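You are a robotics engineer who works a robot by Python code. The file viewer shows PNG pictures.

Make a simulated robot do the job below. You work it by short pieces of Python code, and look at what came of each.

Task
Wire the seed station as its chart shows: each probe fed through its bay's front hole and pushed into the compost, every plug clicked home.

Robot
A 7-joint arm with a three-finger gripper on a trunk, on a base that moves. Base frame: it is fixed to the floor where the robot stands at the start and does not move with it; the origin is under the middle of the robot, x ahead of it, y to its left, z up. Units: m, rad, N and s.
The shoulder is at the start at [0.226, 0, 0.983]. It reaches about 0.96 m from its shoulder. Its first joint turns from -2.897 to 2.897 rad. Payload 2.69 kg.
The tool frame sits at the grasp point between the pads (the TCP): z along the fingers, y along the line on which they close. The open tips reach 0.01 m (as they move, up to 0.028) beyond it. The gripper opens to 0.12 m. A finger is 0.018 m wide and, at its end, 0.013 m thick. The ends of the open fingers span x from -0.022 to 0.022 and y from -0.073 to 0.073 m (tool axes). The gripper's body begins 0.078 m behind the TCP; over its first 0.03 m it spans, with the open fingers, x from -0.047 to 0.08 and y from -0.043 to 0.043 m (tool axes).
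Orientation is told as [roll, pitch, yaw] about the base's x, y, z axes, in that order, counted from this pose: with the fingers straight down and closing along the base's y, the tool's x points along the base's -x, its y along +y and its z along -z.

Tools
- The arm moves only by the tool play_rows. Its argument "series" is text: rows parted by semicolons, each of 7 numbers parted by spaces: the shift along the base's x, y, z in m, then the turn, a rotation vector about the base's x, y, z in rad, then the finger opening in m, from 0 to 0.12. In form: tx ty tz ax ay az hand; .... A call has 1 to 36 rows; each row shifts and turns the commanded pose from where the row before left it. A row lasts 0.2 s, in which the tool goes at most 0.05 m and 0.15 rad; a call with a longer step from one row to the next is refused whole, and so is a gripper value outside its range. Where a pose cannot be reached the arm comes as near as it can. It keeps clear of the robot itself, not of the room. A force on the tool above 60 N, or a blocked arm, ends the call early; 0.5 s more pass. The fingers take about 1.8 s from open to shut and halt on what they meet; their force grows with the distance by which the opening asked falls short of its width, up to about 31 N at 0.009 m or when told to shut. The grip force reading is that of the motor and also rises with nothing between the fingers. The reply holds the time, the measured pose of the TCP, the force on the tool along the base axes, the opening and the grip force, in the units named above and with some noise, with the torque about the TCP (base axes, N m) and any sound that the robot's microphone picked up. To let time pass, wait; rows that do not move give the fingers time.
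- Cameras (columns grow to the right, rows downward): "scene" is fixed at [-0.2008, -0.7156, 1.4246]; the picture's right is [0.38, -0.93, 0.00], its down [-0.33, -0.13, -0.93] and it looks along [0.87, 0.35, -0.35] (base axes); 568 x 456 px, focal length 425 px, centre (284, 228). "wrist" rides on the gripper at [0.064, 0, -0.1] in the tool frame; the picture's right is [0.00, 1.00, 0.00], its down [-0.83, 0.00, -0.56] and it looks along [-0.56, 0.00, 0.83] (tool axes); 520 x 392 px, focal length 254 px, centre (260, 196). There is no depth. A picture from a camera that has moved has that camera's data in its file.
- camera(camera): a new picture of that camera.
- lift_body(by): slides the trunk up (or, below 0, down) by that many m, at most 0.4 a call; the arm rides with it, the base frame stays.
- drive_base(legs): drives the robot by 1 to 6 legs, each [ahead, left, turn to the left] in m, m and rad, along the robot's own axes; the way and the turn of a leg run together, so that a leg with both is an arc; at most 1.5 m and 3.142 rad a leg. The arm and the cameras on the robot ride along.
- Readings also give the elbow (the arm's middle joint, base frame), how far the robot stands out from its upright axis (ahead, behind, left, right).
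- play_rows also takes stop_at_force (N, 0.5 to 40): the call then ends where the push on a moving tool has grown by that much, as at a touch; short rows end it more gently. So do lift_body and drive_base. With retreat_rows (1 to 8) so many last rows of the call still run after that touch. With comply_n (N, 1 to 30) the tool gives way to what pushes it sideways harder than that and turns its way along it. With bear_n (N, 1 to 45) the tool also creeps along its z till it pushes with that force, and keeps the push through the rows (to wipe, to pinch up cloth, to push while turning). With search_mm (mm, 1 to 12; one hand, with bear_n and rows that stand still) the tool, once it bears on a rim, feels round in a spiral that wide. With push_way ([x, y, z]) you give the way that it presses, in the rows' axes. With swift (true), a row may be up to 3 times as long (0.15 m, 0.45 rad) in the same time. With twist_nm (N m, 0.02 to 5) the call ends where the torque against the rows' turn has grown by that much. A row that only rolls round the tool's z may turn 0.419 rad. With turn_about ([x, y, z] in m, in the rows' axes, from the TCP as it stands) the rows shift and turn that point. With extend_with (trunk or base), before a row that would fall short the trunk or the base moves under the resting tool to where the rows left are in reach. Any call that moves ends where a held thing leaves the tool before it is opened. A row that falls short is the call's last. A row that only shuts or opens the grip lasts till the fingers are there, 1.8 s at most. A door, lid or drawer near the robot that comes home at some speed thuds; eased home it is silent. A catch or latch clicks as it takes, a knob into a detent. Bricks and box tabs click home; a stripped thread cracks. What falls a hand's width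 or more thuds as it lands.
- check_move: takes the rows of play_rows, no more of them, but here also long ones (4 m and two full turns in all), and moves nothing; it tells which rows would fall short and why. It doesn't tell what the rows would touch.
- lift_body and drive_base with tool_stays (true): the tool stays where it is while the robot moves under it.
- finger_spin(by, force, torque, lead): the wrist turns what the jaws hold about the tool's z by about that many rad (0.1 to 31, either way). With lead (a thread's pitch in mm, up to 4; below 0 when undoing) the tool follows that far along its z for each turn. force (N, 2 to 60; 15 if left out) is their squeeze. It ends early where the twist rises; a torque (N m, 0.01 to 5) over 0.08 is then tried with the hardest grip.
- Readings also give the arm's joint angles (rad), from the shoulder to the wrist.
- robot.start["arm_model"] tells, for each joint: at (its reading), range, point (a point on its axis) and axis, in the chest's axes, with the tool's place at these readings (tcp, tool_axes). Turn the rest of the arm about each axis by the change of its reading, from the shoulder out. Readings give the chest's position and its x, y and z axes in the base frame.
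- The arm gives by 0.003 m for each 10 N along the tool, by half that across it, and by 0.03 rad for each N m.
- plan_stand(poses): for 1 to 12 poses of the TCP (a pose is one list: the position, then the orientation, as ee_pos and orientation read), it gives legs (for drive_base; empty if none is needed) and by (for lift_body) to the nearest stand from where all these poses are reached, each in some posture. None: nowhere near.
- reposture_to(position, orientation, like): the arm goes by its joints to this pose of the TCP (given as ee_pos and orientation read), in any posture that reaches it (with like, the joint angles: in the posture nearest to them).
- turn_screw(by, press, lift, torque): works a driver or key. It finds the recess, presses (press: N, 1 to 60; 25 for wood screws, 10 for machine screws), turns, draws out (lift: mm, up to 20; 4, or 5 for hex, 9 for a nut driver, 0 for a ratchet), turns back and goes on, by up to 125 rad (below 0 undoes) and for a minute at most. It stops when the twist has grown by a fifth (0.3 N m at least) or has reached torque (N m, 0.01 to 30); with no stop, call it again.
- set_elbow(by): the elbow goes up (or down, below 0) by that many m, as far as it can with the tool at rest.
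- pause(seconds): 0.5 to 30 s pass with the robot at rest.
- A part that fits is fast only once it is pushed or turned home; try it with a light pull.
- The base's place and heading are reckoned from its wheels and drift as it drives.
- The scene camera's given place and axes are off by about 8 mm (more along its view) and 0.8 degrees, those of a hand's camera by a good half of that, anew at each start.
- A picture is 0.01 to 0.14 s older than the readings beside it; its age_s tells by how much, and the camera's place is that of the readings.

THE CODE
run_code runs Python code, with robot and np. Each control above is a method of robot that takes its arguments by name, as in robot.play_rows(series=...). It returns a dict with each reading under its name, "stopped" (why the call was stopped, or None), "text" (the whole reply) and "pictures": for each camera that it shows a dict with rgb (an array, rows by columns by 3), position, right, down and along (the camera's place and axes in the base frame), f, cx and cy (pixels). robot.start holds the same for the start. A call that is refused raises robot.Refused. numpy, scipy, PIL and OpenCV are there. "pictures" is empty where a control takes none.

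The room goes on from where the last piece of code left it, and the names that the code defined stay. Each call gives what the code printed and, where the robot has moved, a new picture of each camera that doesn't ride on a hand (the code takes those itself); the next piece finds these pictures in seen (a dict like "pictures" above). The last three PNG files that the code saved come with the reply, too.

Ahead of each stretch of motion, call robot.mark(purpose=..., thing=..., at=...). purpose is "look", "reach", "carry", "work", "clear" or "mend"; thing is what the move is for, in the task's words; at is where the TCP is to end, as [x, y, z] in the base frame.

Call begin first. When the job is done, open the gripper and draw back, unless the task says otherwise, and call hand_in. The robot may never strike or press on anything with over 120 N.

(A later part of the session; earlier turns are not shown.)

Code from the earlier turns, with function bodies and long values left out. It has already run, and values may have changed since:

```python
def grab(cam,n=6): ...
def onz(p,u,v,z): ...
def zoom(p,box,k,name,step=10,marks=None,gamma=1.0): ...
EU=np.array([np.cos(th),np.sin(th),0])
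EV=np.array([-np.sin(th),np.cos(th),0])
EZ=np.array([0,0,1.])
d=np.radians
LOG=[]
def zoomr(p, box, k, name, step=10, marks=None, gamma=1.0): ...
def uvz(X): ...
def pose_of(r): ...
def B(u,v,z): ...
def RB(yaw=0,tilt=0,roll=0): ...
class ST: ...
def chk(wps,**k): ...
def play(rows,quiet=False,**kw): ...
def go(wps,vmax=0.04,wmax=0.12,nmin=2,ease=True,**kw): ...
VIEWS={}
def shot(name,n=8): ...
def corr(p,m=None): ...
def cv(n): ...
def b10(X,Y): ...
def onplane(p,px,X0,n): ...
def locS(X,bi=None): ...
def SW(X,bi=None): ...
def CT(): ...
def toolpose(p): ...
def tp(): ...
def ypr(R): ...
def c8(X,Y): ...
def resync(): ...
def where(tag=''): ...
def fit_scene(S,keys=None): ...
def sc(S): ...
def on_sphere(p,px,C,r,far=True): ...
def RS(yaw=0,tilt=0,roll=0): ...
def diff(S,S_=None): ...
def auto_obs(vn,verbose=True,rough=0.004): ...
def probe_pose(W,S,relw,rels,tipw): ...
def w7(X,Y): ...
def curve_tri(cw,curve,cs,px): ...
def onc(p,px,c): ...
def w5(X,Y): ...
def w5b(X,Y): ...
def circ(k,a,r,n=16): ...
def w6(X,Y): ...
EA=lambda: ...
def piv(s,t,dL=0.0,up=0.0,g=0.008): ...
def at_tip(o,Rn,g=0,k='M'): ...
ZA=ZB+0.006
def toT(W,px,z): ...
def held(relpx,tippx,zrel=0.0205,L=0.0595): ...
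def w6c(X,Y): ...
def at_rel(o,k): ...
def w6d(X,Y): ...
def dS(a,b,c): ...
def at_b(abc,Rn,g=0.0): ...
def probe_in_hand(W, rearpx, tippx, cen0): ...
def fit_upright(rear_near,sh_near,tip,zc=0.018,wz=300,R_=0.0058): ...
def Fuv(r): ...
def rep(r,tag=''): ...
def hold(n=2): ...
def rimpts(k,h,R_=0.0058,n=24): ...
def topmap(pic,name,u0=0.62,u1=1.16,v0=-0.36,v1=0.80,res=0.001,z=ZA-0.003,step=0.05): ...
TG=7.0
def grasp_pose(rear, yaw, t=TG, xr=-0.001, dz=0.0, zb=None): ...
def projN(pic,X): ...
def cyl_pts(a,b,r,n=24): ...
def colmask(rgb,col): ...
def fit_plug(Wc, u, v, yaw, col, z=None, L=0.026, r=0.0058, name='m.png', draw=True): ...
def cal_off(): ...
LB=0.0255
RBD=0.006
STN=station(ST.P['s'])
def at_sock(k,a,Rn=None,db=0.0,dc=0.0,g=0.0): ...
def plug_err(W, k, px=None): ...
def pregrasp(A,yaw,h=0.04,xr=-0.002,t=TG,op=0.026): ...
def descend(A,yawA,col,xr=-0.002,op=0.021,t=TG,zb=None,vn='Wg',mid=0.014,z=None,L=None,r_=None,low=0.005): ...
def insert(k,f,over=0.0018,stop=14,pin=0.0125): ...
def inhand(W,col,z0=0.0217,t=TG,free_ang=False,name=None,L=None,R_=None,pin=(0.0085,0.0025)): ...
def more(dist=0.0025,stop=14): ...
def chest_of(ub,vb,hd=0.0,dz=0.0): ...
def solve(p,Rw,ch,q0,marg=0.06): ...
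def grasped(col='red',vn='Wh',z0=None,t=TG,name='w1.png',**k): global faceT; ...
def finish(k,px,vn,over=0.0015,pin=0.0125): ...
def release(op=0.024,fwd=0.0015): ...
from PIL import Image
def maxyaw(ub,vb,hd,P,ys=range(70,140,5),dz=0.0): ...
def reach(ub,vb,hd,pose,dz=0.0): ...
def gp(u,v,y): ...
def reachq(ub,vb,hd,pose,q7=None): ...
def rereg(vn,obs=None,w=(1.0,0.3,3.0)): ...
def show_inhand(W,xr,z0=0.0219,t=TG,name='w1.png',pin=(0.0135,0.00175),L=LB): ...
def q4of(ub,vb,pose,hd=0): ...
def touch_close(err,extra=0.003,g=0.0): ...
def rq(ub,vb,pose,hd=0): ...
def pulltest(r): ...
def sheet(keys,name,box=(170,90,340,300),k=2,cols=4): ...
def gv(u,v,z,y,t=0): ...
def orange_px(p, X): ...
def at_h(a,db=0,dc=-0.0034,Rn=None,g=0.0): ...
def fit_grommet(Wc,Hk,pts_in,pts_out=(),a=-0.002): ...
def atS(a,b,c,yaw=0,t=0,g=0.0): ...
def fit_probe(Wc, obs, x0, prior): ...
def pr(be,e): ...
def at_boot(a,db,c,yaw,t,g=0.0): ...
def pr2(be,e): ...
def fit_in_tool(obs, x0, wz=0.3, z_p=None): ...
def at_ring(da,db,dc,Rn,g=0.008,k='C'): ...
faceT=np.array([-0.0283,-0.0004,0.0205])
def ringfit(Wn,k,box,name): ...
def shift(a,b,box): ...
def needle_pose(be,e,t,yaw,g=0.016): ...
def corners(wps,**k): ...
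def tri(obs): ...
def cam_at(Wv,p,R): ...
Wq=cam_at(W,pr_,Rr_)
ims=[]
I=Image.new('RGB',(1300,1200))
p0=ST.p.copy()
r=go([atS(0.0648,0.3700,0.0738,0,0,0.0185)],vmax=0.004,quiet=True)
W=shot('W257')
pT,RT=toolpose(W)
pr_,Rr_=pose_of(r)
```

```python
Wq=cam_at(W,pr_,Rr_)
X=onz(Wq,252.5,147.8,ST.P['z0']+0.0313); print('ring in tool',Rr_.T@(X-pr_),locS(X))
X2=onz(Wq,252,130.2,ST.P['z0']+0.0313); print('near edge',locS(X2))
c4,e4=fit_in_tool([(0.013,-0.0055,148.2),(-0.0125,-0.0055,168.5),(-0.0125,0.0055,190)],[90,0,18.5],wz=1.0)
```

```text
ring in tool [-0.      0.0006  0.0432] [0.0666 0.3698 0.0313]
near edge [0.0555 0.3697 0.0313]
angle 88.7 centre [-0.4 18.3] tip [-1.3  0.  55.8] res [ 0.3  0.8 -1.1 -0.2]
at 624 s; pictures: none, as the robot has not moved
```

```python
r=play([[0,0,0,0,0,0,0.0]],quiet=True); rep(r,'close')
r=go([(ST.p+dS(0.0003,0,-0.0155),ST.R,0.0)],vmax=0.0025,stop_at_force=10,quiet=True); rep(r,'push'); print(r['text'][:300])
W=shot('W258'); pT,RT=toolpose(W); pr_,Rr_=pose_of(r); print(np.round(locS(pT),4),ypr(RT),np.round(locS(pr_),4))
zoomr(W,(220,120,285,240),8,'c.png',gamma=0.7)
```

```text
close t 624.9 uvz [1.1991 0.7133 0.9067] Fuvz [ 0.12 -0.19 -0.02] M [-0.06, 0.04, 0.0] w 0.0114 cmd-err [ 1.9 -0.9  0.6] []
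push t 627.0 uvz [1.1984 0.7128 0.8992] Fuvz [1.3  0.01 1.  ] M [-0.04, 0.02, 0.01] w 0.0114 cmd-err [0. 0. 0.] ['stopped in row 8: the force on the tool chang']
time_s: 627.0
ee_pos: [1.3817, 0.1879, 0.8992]
orientation: [0.0, 0.003, -0.393]
contact_force: [1.2, -0.5, 1.0]
moment: [-0.04, 0.02, 0.01]
grip_width: 0.0114
grip_force: 31.5
joint angles: [-0.557, 1.649, 1.361, 0.613, -1.445, -1.758, -0.058]
elbow: [1.0471, 0.3125, 1.0731]
joints allow a turn abo
[0.0655 0.3684 0.0659] [ 0.81 -0.26 -0.06] [0.066  0.3686 0.0669]
c.png px = 285 - X/8, py = 240 - Y/8
at 627 s; pictures: scene, c.png
```

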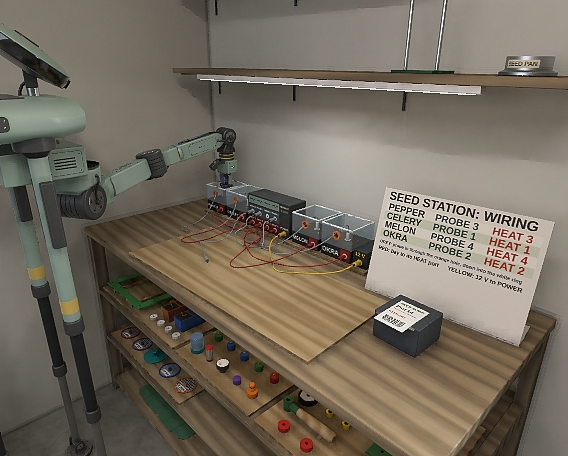

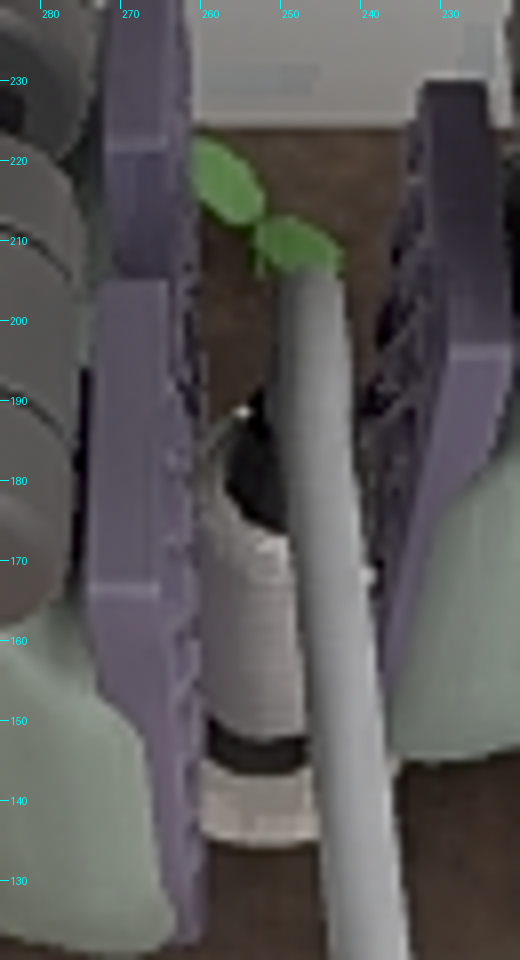

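```python
r=go([(ST.p+dS(-0.0004,0.0003,-0.008),ST.R,0.0)],vmax=0.002,stop_at_force=15,quiet=True); rep(r,'push'); print([l for l in r['text'].split('\n') if 'heard' in l or 'stop' in l])
W=shot('W259'); pT,RT=toolpose(W); pr_,Rr_=pose_of(r); print(np.round(locS(pT),4),ypr(RT),np.round(locS(pr_),4))
zoomr(W,(220,120,285,240),8,'c.png',gamma=0.7)
```

```text
push t 628.6 uvz [1.1981 0.7128 0.8993] Fuvz [ 2.47 -1.99  8.4 ] M [-0.11, -0.01, -0.01] w 0.0114 cmd-err [ 0.1 -0.3  8.1] []
[]
[0.0659 0.3692 0.0667] [ 0.78  0.03 -0.06] [0.0657 0.3686 0.067 ]
c.png px = 285 - X/8, py = 240 - Y/8
at 629 s; pictures: scene, c.png
```

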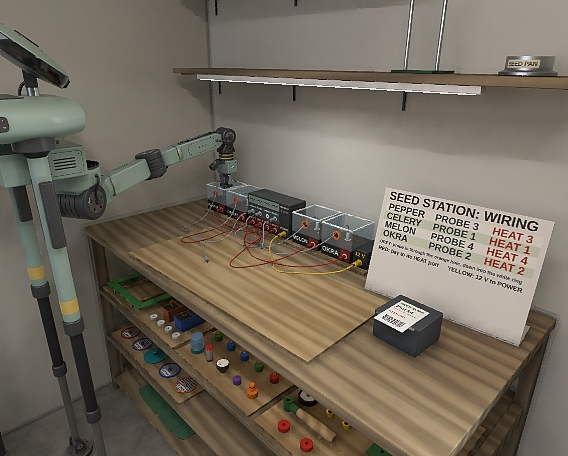

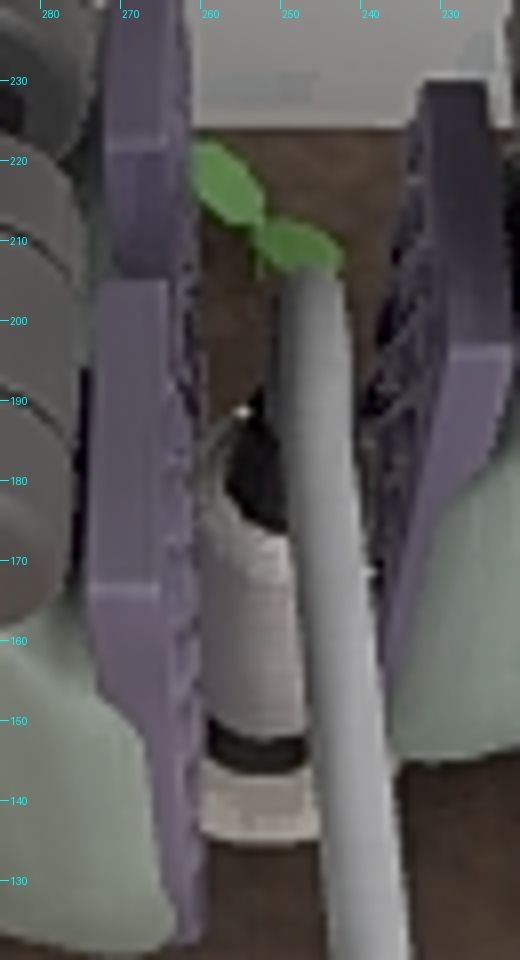

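```python
print(r['text']); print(LOG[-2]['text'])
S=grab('scene',8); zoom(S,(0,60,300,300),4,'a.png',step=20)
zoomr(W,(100,0,420,330),3,'b.png',step=20)
```

```text
time_s: 628.6
ee_pos: [1.3814, 0.188, 0.8993]
orientation: [-0.002, -0.002, -0.393]
contact_force: [1.5, -2.8, 8.4]
moment: [-0.11, -0.01, -0.01]
grip_width: 0.0114
grip_force: 30.8
joint angles: [-0.565, 1.644, 1.356, 0.627, -1.442, -1.754, -0.065]
elbow: [1.0476, 0.3143, 1.0735]
joints allow a turn about the tool's z of: [2.967, -2.967]
trunk travel left (down, up): [-0.615, -0.002]
robot x, y, heading: [0.482, 0.3793, -0.396]
stands out: [0.95, 0.306, 0.306, 0.306]
chest position: [0.5959, 0.3287, 1.039]
chest axes: [[0.9215, -0.3884, 0.0006], [0.3884, 0.9215, 0.0002], [-0.0007, 0.0, 1.0]]
time_s: 627.0
ee_pos: [1.3817, 0.1879, 0.8992]
orientation: [0.0, 0.003, -0.393]
contact_force: [1.2, -0.5, 1.0]
moment: [-0.04, 0.02, 0.01]
grip_width: 0.0114
grip_force: 31.5
joint angles: [-0.557, 1.649, 1.361, 0.613, -1.445, -1.758, -0.058]
elbow: [1.0471, 0.3125, 1.0731]
joints allow a turn about the tool's z of: [2.967, -2.967]
trunk travel left (down, up): [-0.615, -0.002]
robot x, y, heading: [0.482, 0.3793, -0.396]
stands out: [0.951, 0.306, 0.306, 0.306]
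chest position: [0.5965, 0.3287, 1.0386]
chest axes: [[0.9215, -0.3884, -0.0002], [0.3884, 0.9215, 0.0], [0.0002, -0.0001, 1.0]]
stopped in row 8: the force on the tool changed by as much as was asked; the commanded pose now lies on the row's line, as far along as the tool got
b.png px = 420 - X/3, py = 330 - Y/3
at 629 s; pictures: a.png, b.png
```

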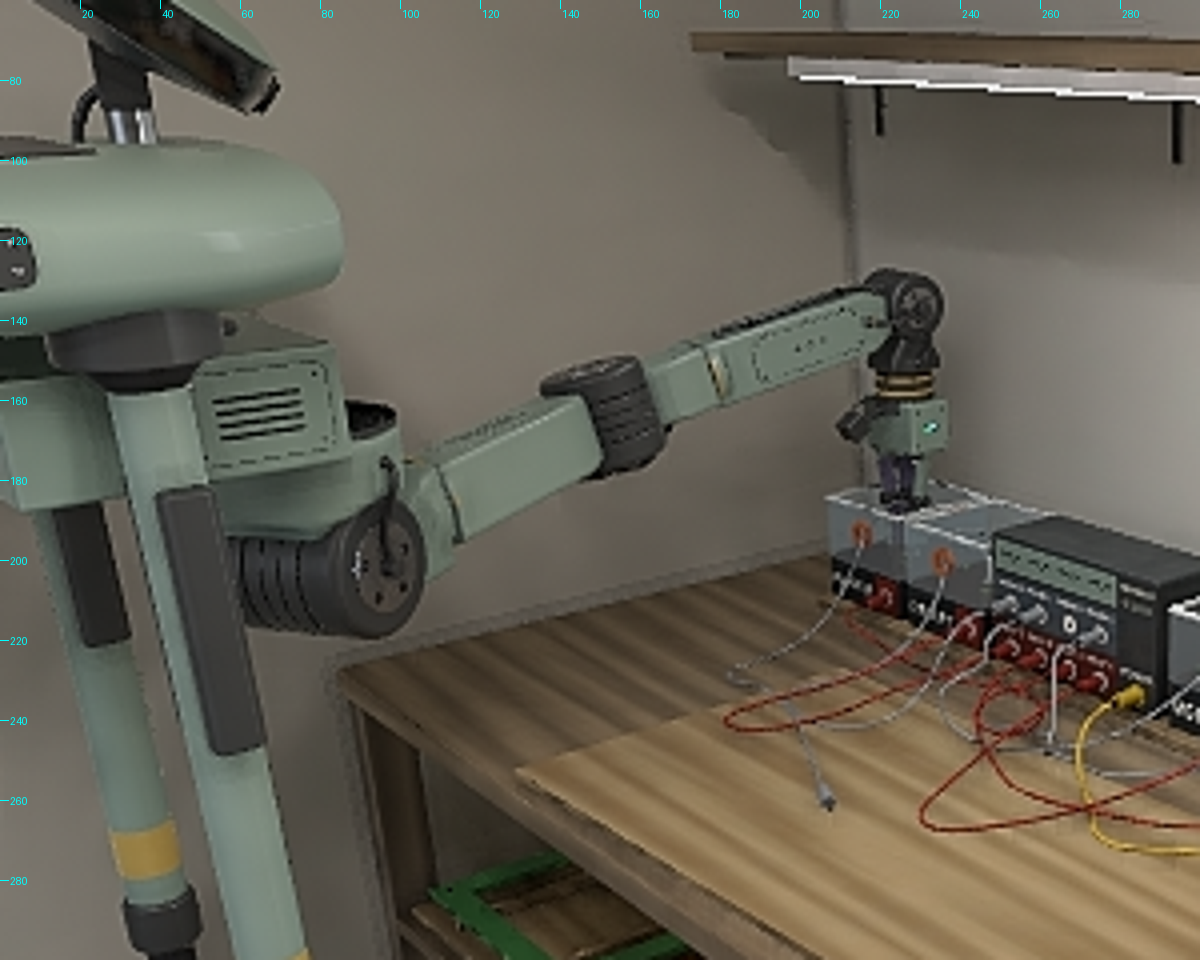

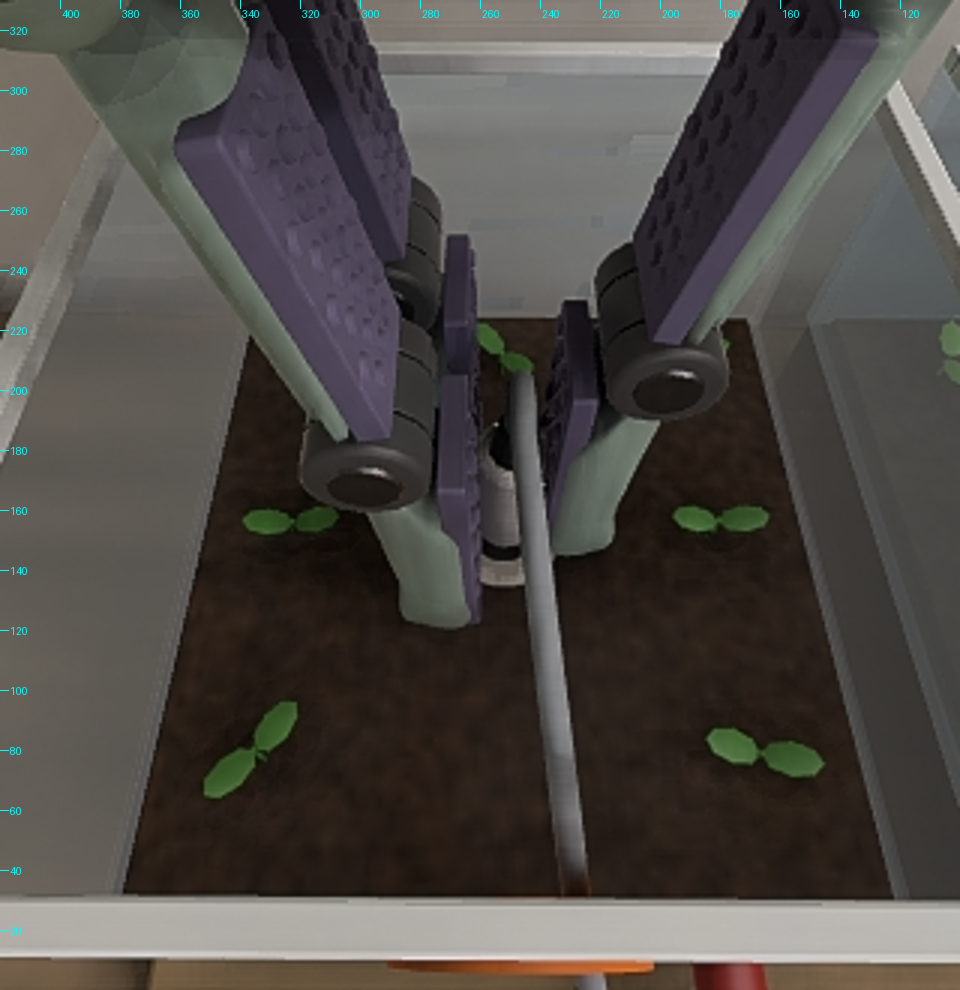

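```python
ims=[]
for k in ['W215','W257','W259']:
    zoomr(VIEWS[k],(218,115,282,240),7,'t.png',gamma=0.6); ims.append(Image.open('t.png').copy())
I=Image.new('RGB',(448*3,875))
for i,im in enumerate(ims): I.paste(im,(i*448,0))
I.save('c.png')
```

```text
t.png px = 282 - X/7, py = 240 - Y/7
t.png px = 282 - X/7, py = 240 - Y/7
t.png px = 282 - X/7, py = 240 - Y/7
at 629 s; pictures: t.png, c.png
```

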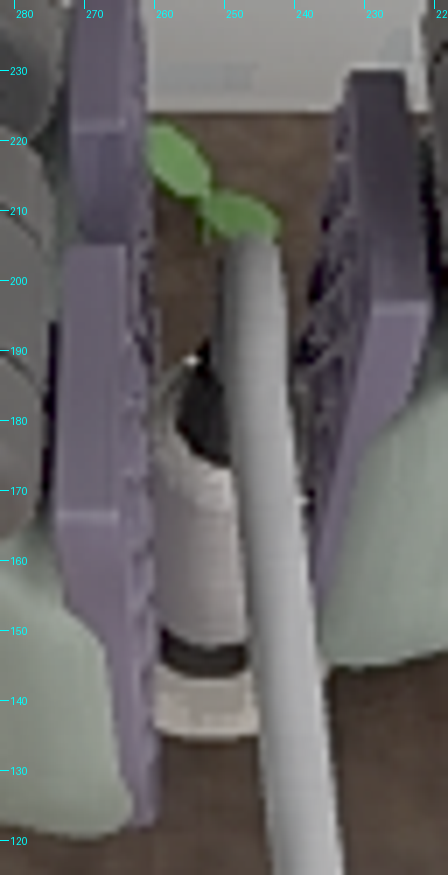

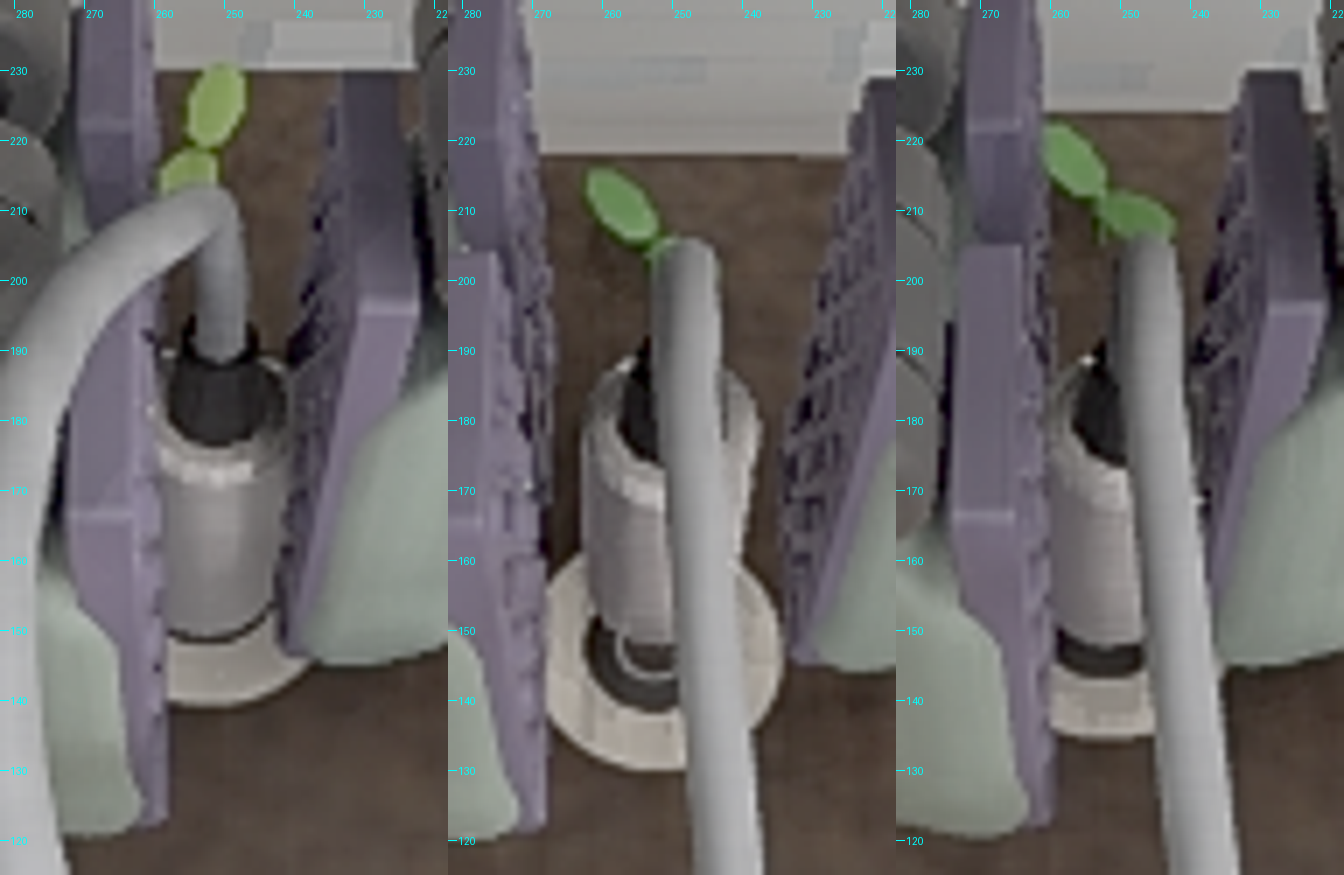

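```python
r=go([(ST.p+dS(0.0004,-0.0004,-0.005),ST.R,0.0)],vmax=0.0015,stop_at_force=10,quiet=True); rep(r,'push'); print([l for l in r['text'].split('\n') if 'heard' in l or 'stop' in l])
W=shot('W260'); pT,RT=toolpose(W); pr_,Rr_=pose_of(r); print(np.round(locS(pT),4),ypr(RT),np.round(locS(pr_),4))
zoomr(W,(220,120,285,240),8,'c.png',gamma=0.7)
```

```text
push t 630.2 uvz [1.199  0.7141 0.8973] Fuvz [ 1.03 -2.17 14.7 ] M [-0.1, 0.11, -0.02] w 0.0114 cmd-err [ 0.5  1.4 11.1] []
[]
[0.0674 0.3683 0.0646] [ 0.74  0.   -0.24] [0.0666 0.3699 0.065 ]
c.png px = 285 - X/8, py = 240 - Y/8
at 630 s; pictures: scene, c.png
```

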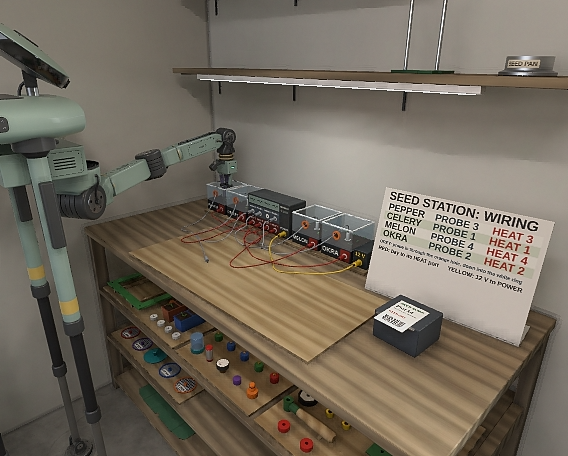

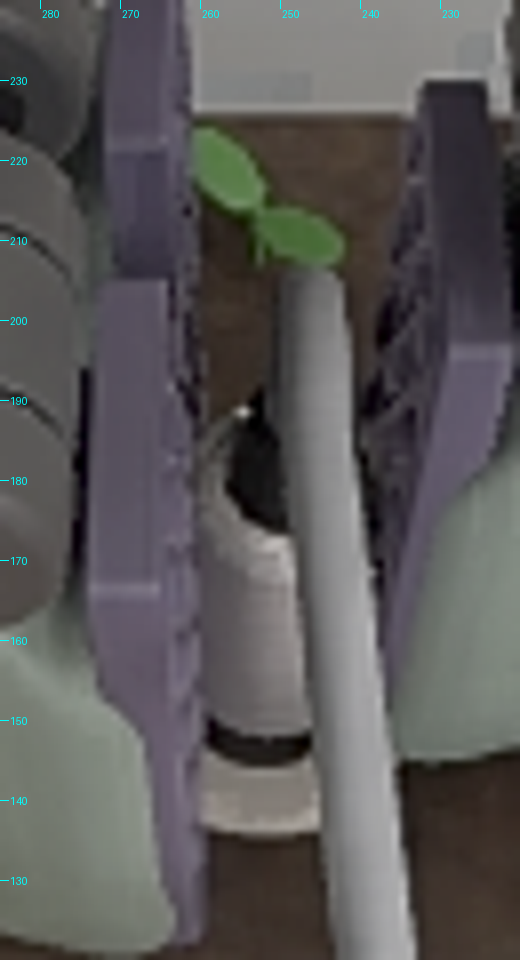

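```python
tn=ypr(ST.R)[1]; dR=RS(0,tn-1.0)@RS(0,tn).T
pv=ST.p-0.04*EZ
pn=pv+dR@(ST.p-pv)+dS(0,-0.0012,0)
r=go([(pn,dR@ST.R,0.0)],nmin=3,quiet=True); rep(r,'lean'); print([l for l in r['text'].split('\n') if 'heard' in l or 'stop' in l])
W=shot('W261'); pT,RT=toolpose(W); pr_,Rr_=pose_of(r); print(np.round(locS(pT),4),ypr(RT),np.round(locS(pr_),4))
zoomr(W,(220,120,285,240),8,'c.png',gamma=0.7)
```

```text
lean t 631.1 uvz [1.1978 0.7133 0.8939] Fuvz [1.14 1.68 7.7 ] M [0.04, 0.08, 0.02] w 0.0114 cmd-err [-1.3  1.8  7.7] []
[]
[0.0669 0.3685 0.0619] [ 0.84 -0.88 -0.14] [0.0654 0.3691 0.0616]
c.png px = 285 - X/8, py = 240 - Y/8
at 631 s; pictures: scene, c.png
```

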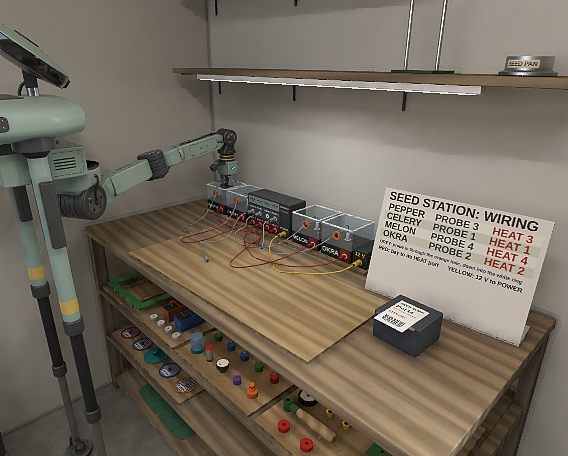

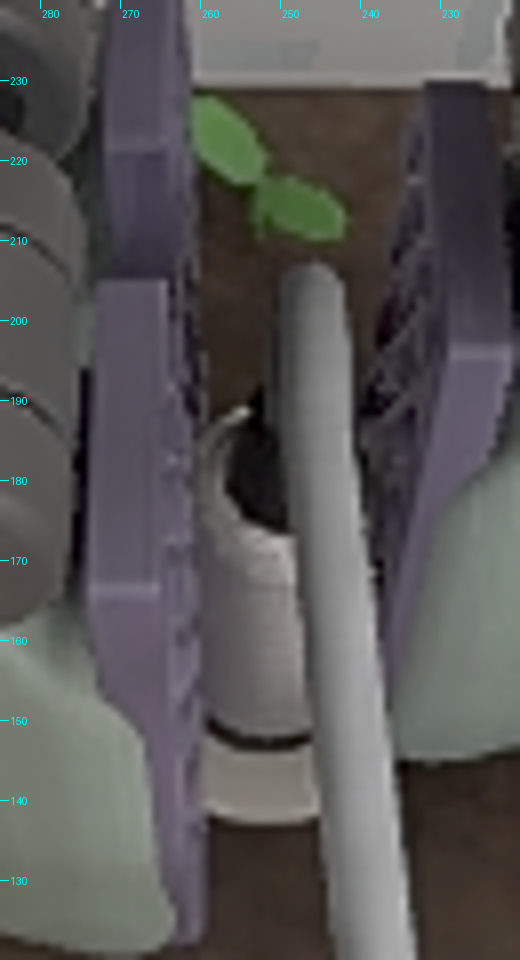

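```python
tn=ypr(ST.R)[1]; dR=RS(0,tn-0.3)@RS(0,tn).T
pv=ST.p-0.04*EZ
pn=pv+dR@(ST.p-pv)+dS(0,0.0005,-0.0055)
r=go([(pn,dR@ST.R,0.0)],vmax=0.0015,stop_at_force=10,quiet=True); rep(r,'push'); print([l for l in r['text'].split('\n') if 'heard' in l or 'stop' in l])
W=shot('W262'); pT,RT=toolpose(W); pr_,Rr_=pose_of(r); print(np.round(locS(pT),4),ypr(RT),np.round(locS(pr_),4))
zoomr(W,(220,120,285,240),8,'c.png',gamma=0.7)
```

```text
push t 632.4 uvz [1.1995 0.714  0.8878] Fuvz [ 0.9  -0.59  8.4 ] M [-0.02, 0.0, 0.03] w 0.0114 cmd-err [0.1 2.  7.1] ['heard: snap']
['heard: snap']
[0.0669 0.3685 0.0575] [ 0.76 -1.16  0.02] [0.0671 0.3698 0.0555]
c.png px = 285 - X/8, py = 240 - Y/8
at 632 s; pictures: scene, c.png
```

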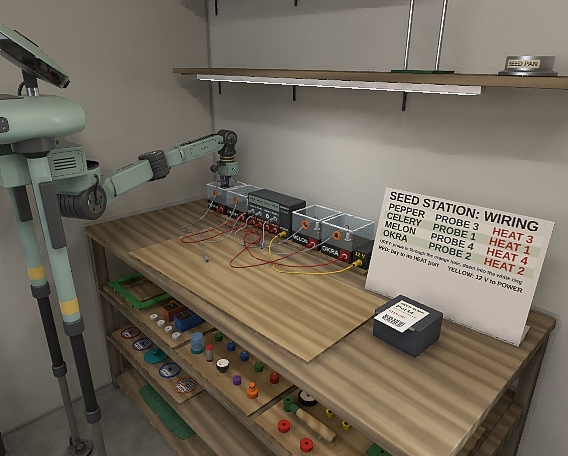

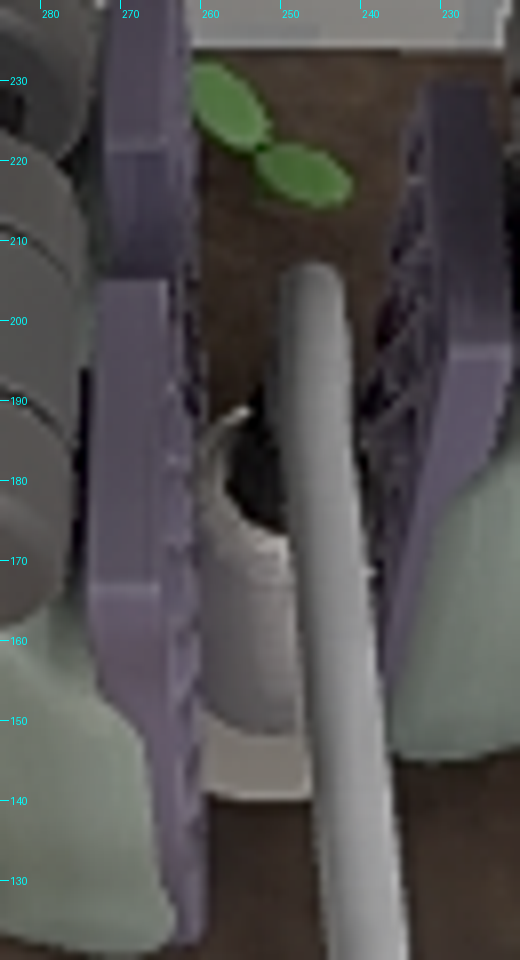

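```python
S=grab('scene',10)
topmap(sc(S),'b.png',u0=0.70,u1=1.16,v0=0.15,v1=0.75,res=0.0006)
zoom(S,(170,215,260,285),12,'a.png')
print(STN['p3'],uvz(SW(STN['p3'])), TG, LB, RBD, faceT)
for L in LOG[-400:]:
    if 529<L['time_s']<556: print(L['time_s'],np.round(uvz(np.array(L['ee_pos'])),4),ypr(pose_of(L)[1]),Fuv(L),L['grip_width'],L['joint angles'])
```

```text
b.png u = 1.160 - Y*0.0006, v = 0.750 - X*0.0006
[0.     0.042  0.0459] [1.1346 0.3858 0.8782] 7.0 0.0255 0.006 [-0.0283 -0.0004  0.0205]
530.0 [1.1677 0.5721 0.9851] [-1.75  2.52  0.06] [-0.05 -0.13 -0.2 ] 0.0263 [-0.579, 1.826, 1.433, 1.011, -1.698, -1.78, -0.429]
534.2 [0.8477 0.264  0.8756] [-100.01    0.92   -0.06] [-0.12 -0.49 -1.1 ] 0.0208 [-0.354, 1.681, 1.414, 2.065, -1.742, -1.639, 0.023]
536.3 [0.8438 0.252  0.8417] [-96.75   0.97   0.  ] [ 0.74  0.31 -0.7 ] 0.0188 [-0.319, 1.66, 1.487, 2.061, -1.688, -1.585, -0.056]
538.2 [0.8238 0.2542 0.8423] [-96.75   0.97   0.  ] [ 1.07  0.56 -0.3 ] 0.0188 [-0.323, 1.656, 1.48, 2.121, -1.691, -1.587, -0.112]
539.5 [0.8262 0.2563 0.8406] [-103.85    1.09    0.11] [-0.18 -0.08  0.8 ] 0.0188 [-0.33, 1.646, 1.489, 2.119, -1.679, -1.583, 0.021]
540.8 [0.8248 0.2566 0.8375] [-103.8     0.97    0.06] [ 0.67 -0.04  0.6 ] 0.0188 [-0.328, 1.641, 1.494, 2.121, -1.67, -1.581, 0.019]
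541.2 [0.8248 0.2566 0.8373] [-103.8     0.97    0.06] [-0.35  0.07  4.9 ] 0.0188 [-0.328, 1.639, 1.496, 2.121, -1.669, -1.581, 0.017]
542.2 [0.8262 0.2558 0.8365] [-103.8     0.97    0.11] [ 1.21 -0.4   3.99] 0.0113 [-0.328, 1.639, 1.496, 2.119, -1.665, -1.581, 0.019]
546.5 [1.0872 0.468  0.8978] [0.37 2.12 0.  ] [-0.3  0.2 -0.5] 0.0113 [-0.651, 1.761, 1.506, 1.518, -1.73, -1.62, -0.881]
548.8 [1.1023 0.4713 0.8982] [0.31 1.2  0.  ] [-12.07   0.53   2.3 ] 0.0113 [-0.611, 1.751, 1.51, 1.426, -1.726, -1.641, -0.829]
549.5 [1.1021 0.4712 0.8979] [ 0.48  1.55 -0.17] [-0.71  0.9   0.7 ] 0.0113 [-0.618, 1.751, 1.506, 1.44, -1.721, -1.637, -0.838]
549.9 [1.1021 0.4712 0.8979] [ 0.48  1.66 -0.23] [-0.38 -0.71 -0.03] 0.0113 [-0.618, 1.751, 1.506, 1.44, -1.721, -1.635, -0.838]
550.6 [1.102  0.4711 0.8978] [ 0.43  1.95 -0.17] [ 3.79 -0.62 -0.42] 0.0113 [-0.621, 1.751, 1.504, 1.445, -1.719, -1.632, -0.841]
552.0 [1.1022 0.4704 0.899 ] [0.37 1.83 0.  ] [0.59 0.14 0.4 ] 0.0229 [-0.62, 1.752, 1.506, 1.445, -1.719, -1.637, -0.841]
555.9 [0.7076 0.2703 0.8602] [-89.82   0.23  -0.11] [-0.01  0.54 -0.7 ] 0.0159 [-0.255, 1.721, 1.428, 2.393, -1.777, -1.552, -0.574]
at 632 s; pictures: b.png, a.png
```

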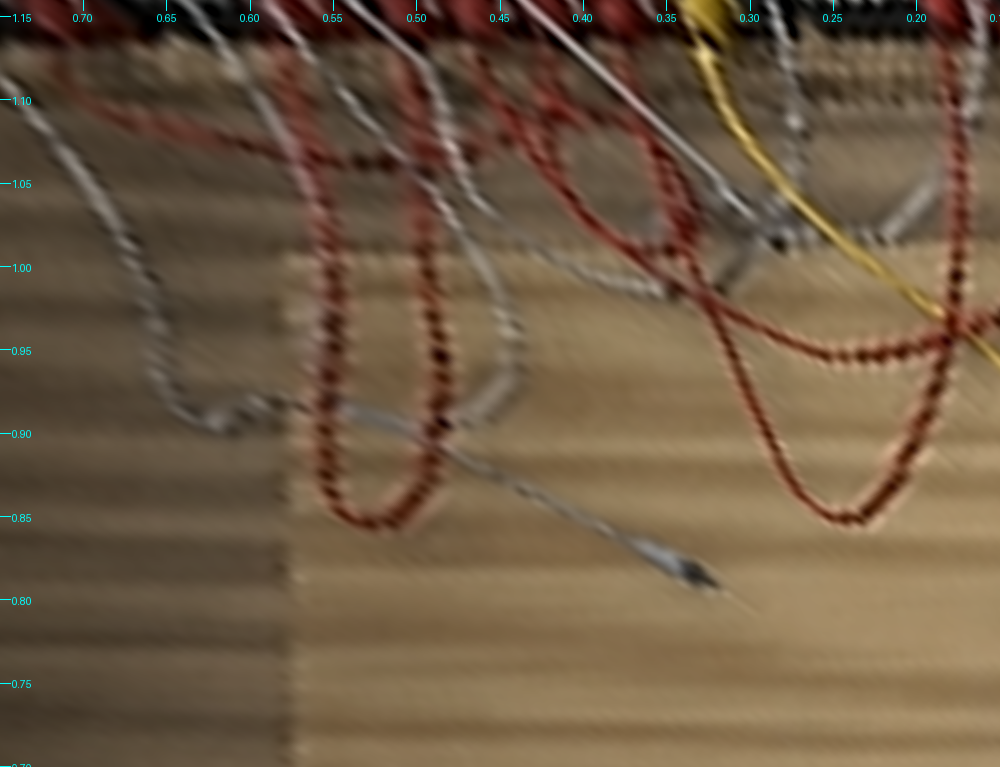

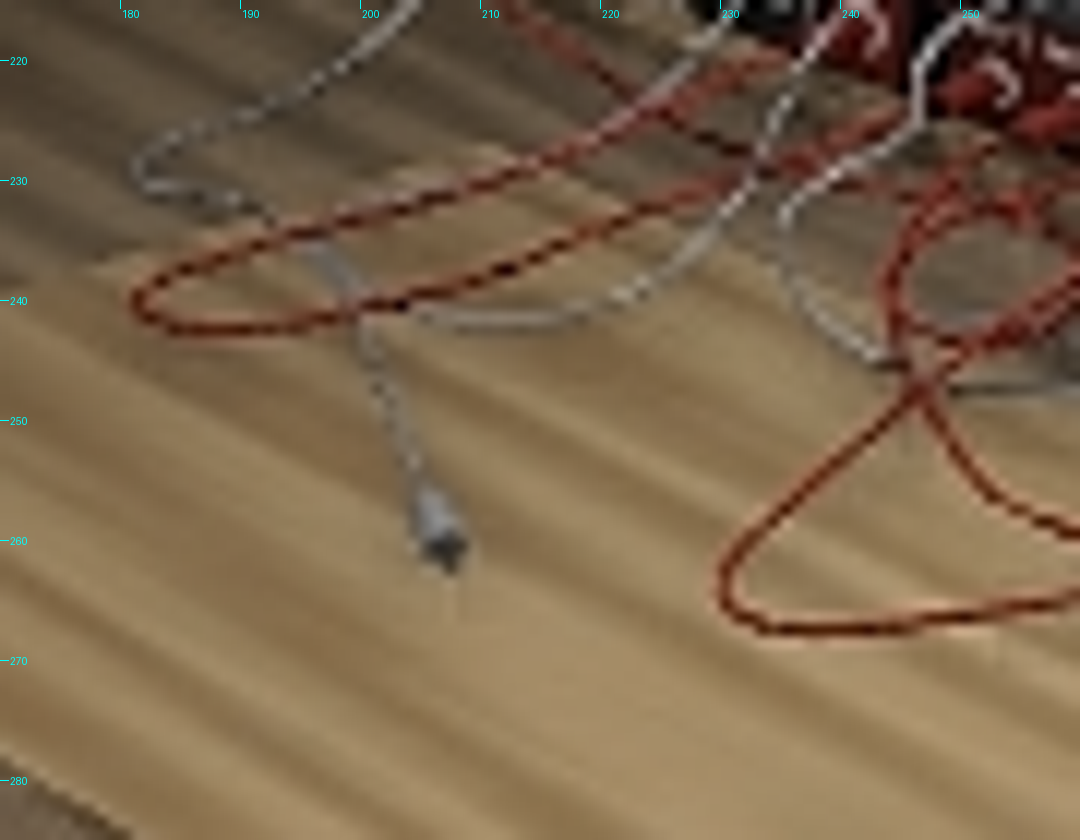

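```python
A=B(0.828,0.355,ZA); yawA=-118
pg,pre=pregrasp(A,yawA,h=0.035,op=0.022,t=1.5)
robot.mark(purpose='clear',thing='PEPPER probe',at=[float(x) for x in SW([0.06,0.3694,0.14])])
r=play([[0,0,0.003,0,0,0,0.0],[0,0,0.002,0,0,0,0.0],[0,0,0.001,0,0,0,0.012],[0,0,0.001,0,0,0,0.024],[0,0,0.002,0,0,0,0.032]],quiet=True); rep(r,'open')
W=shot('W263'); zoomr(W,(205,110,300,240),7,'c.png',gamma=0.7)
w=[atS(0.068,0.3694,0.10,0,0,0.032),atS(0.062,0.3694,0.142,0,1.5,0.03)]
w2=[(B(1.10,0.67,0.985),RB(-18,2),0.026),(B(0.92,0.46,0.945),RB(-85,1.5),0.022),pre]
chk(w+w2,vmax=0.035,wmax=0.14)
print([(L['time_s'],[l for l in L['text'].split('\n') if 'heard' in l],np.round(np.array(L['ee_pos'])[2],4)) for L in LOG if 'heard' in L['text']])
```

```text
open t 634.4 uvz [1.1988 0.7133 0.8907] Fuvz [-0.68  0.58  2.7 ] M [0.02, -0.05, -0.02] w 0.0315 cmd-err [-0.6  1.3  1. ] []
c.png px = 300 - X/7, py = 240 - Y/7
every row is in reach
[(95.5, ['heard: snap'], np.float64(0.8964)), (150.7, ['heard: snap'], np.float64(0.8943)), (156.7, ['heard: pop'], np.float64(0.9108)), (161.9, ['heard: snap'], np.float64(0.8942)), (184.5, ['heard: snap'], np.float64(0.8572)), (200.9, ['heard: snap'], np.float64(0.8557)), (221.7, ['heard: snap'], np.float64(0.856)), (255.5, ['heard: snap'], np.float64(0.8556)), (296.8, ['heard: snap'], np.float64(0.8568)), (329.6, ['heard: snap'], np.float64(0.8563)), (369.4, ['heard: snap'], np.float64(0.8993)), (389.3, ['heard: snap'], np.float64(0.8571)), (404.8, ['heard: snap'], np.float64(0.8563)), (426.0, ['heard: snap'], np.float64(0.8578)), (445.7, ['heard: snap'], np.float64(0.8547)), (465.3, ['heard: snap'], np.float64(0.8975)), (526.5, ['heard: snap'], np.float64(0.8915)), (548.8, ['heard: snap'], np.float64(0.8982)), (632.4, ['heard: snap'], np.float64(0.8878))]
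at 634 s; pictures: scene, c.png
```

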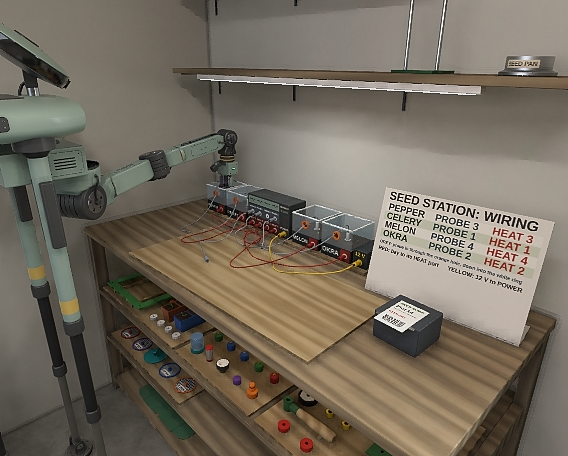

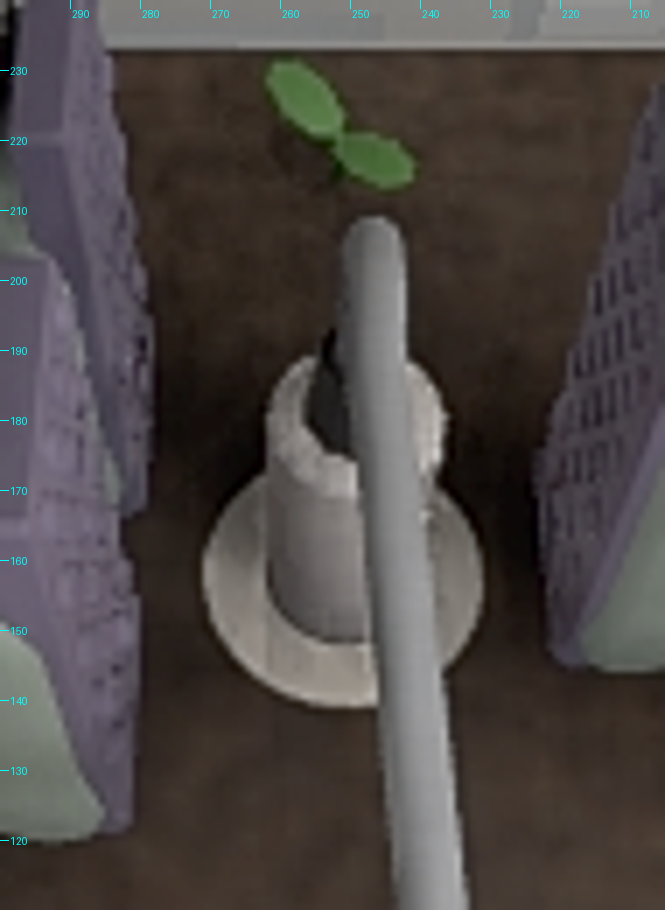

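```python
r=go(w+w2[:1],vmax=0.022,wmax=0.12,quiet=True); rep(r,'out')
W=shot('W264'); zoomr(W,(60,20,460,320),3,'c.png',step=20)
robot.mark(purpose='reach',thing="PEPPER probe's grey plug",at=[float(x) for x in pg])
r=go(w2[1:],vmax=0.04,wmax=0.14,quiet=True); rep(r,'pre'); print(r['joint angles'])
W=shot('W265'); Wc=corr(W)
zoomr(W,(160,60,360,260),4,'b.png',step=20)
A,yawA=fit_plug(Wc,0.828,0.355,-118,'grey',L=LB,r=RBD)
```

```text
out t 637.2 uvz [1.0993 0.6716 0.984 ] Fuvz [-0.01  0.54  0.  ] M [-0.03, -0.01, -0.01] w 0.0259 cmd-err [-0.7  1.6 -1. ] []
c.png px = 460 - X/3, py = 320 - Y/3
pre t 640.6 uvz [0.8304 0.3641 0.8714] Fuvz [-0.76  0.    0.7 ] M [-0.01, 0.03, 0.0] w 0.0218 cmd-err [-1.6  1.6  0.3] []
[-0.665, 1.663, 1.405, 2.293, -1.765, -1.609, 0.421]
b.png px = 360 - X/4, py = 260 - Y/4
rear u 0.8247 v 0.3519 yaw -115.4 fill 0.75
at 641 s; pictures: scene, c.png, b.png, m.png
```

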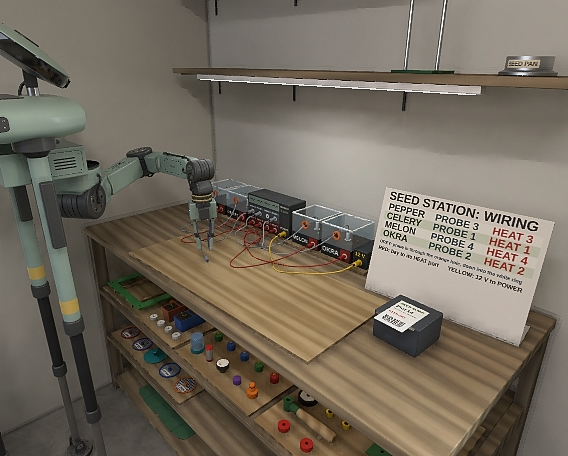

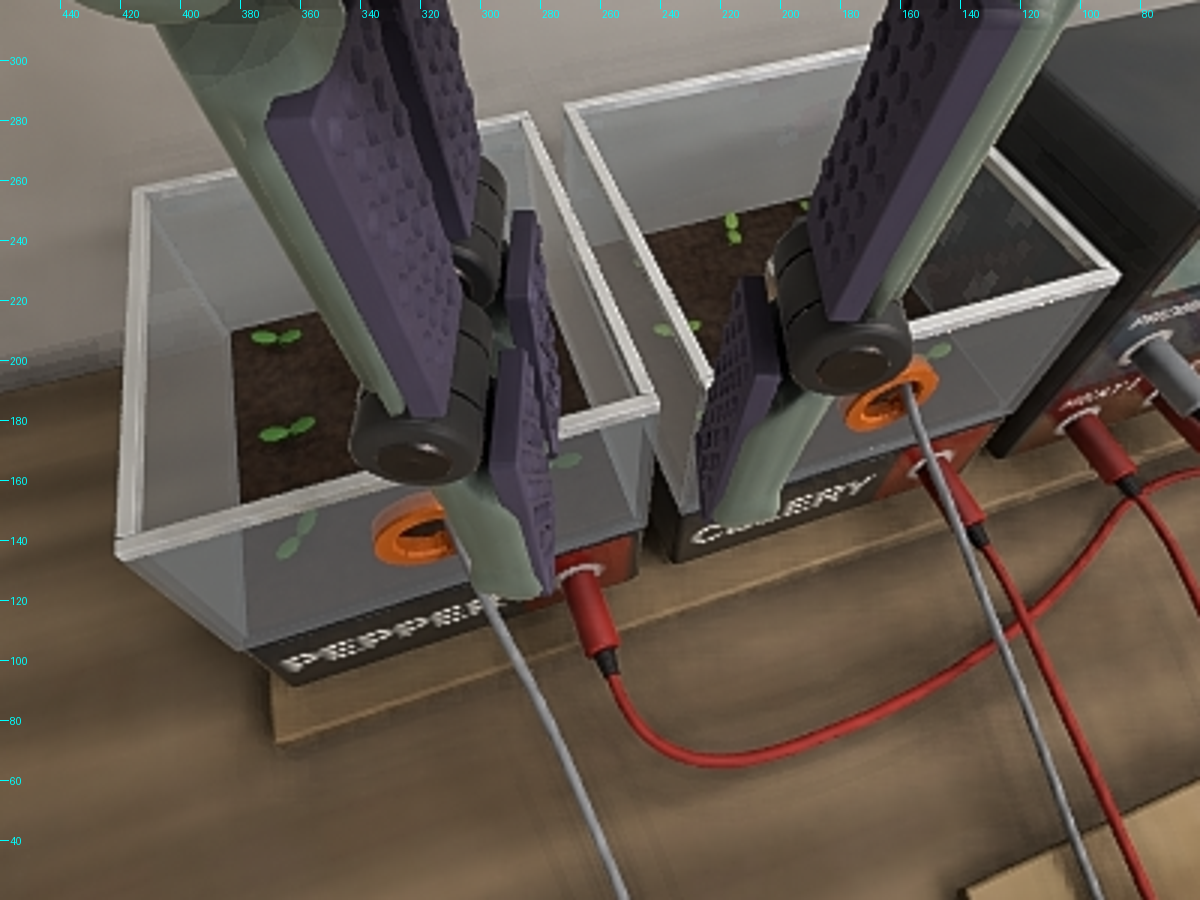

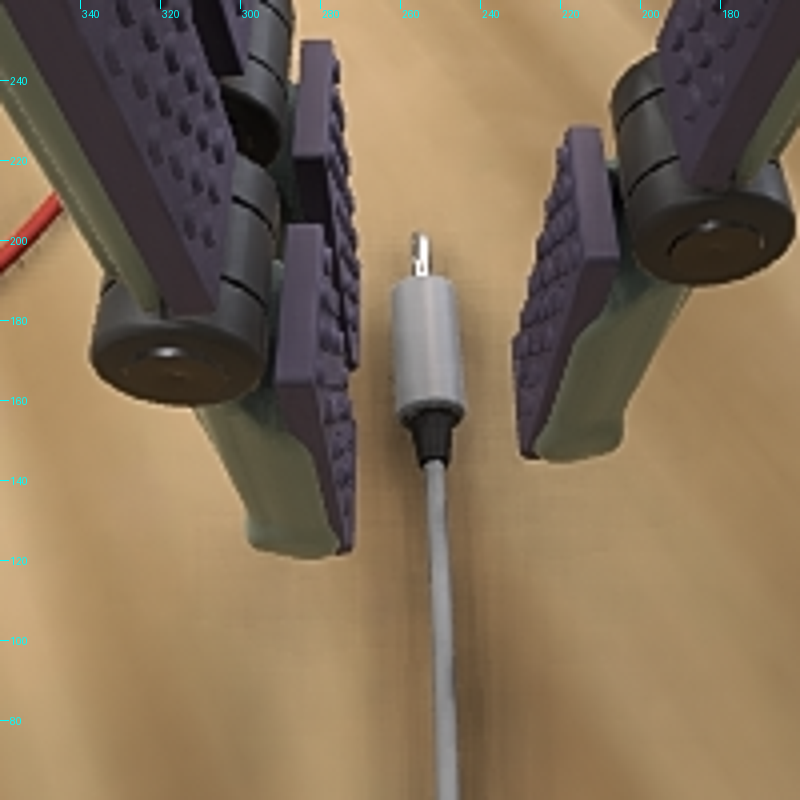

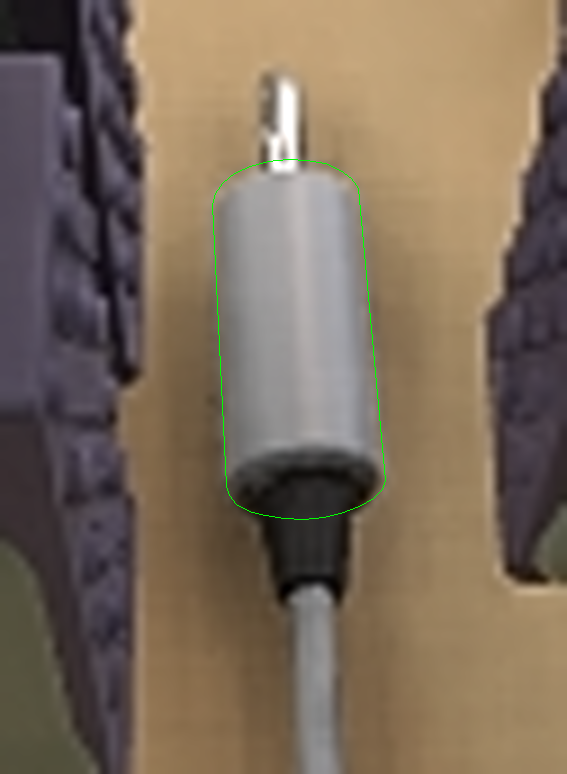

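```python
eA=np.cos(d(yawA))*EU+np.sin(d(yawA))*EV
A=A-0.0007*eA; yawA=-116.0
err=descend(A,yawA,'grey',op=0.019,t=1.5,vn='W266')
```

```text
near t 642.2 uvz [0.8259 0.3564 0.8422] Fuvz [ 0.16 -0.37  0.2 ] M [0.02, -0.02, -0.02] w 0.0187 cmd-err [-0.6  2.   1.1] []
rear u 0.8247 v 0.3506 yaw -115.3 fill 0.67
remaining uvz mm [-0.8 -1.9 -6.2] yaw diff 0.4
at 642 s; pictures: scene, m.png
```

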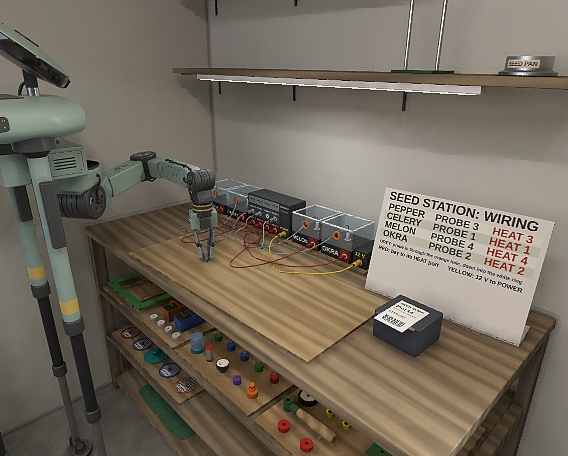

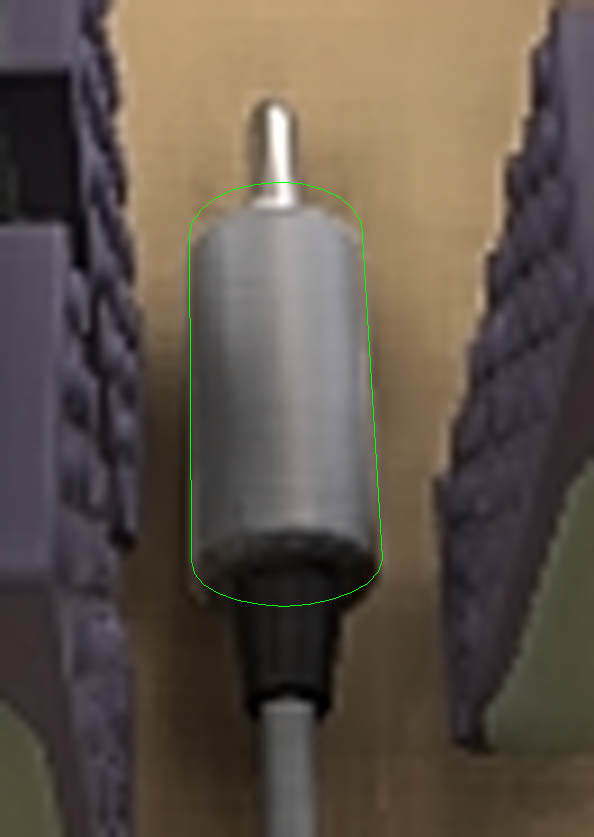

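```python
r=touch_close(err-0.0015*eA)
W=shot('W267'); f=show_inhand(W,-0.002,z0=0.0198,t=1.5); print(f)
zoomr(VIEWS['W220'],(230,148,272,232),10,'b.png'); zoomr(W,(230,148,272,232),10,'c.png')
I=Image.new('RGB',(1260,840)); I.paste(Image.open('b.png'),(0,0)); I.paste(Image.open('c.png'),(420,0)); I.paste(Image.open('w1.png'),(840,0)); I.save('c.png')
```

```text
touch t 644.1 uvz [0.8267 0.3568 0.8389] Fuvz [ 0.39 -0.16  0.1 ] M [0.02, 0.01, 0.05] w 0.0187 cmd-err [0. 0. 0.] ['stopped in row 6: the force on the tool chang']
close t 646.0 uvz [0.8269 0.3551 0.838 ] Fuvz [ 1.2  -0.37  4.04] M [-0.03, -0.09, -0.02] w 0.0123 cmd-err [ 0.2 -1.7  0.6] []
[-0.0275  0.      0.0205]
b.png px = 272 - X/10, py = 232 - Y/10
c.png px = 272 - X/10, py = 232 - Y/10
at 646 s; pictures: scene, w1.png, b.png, c.png
```

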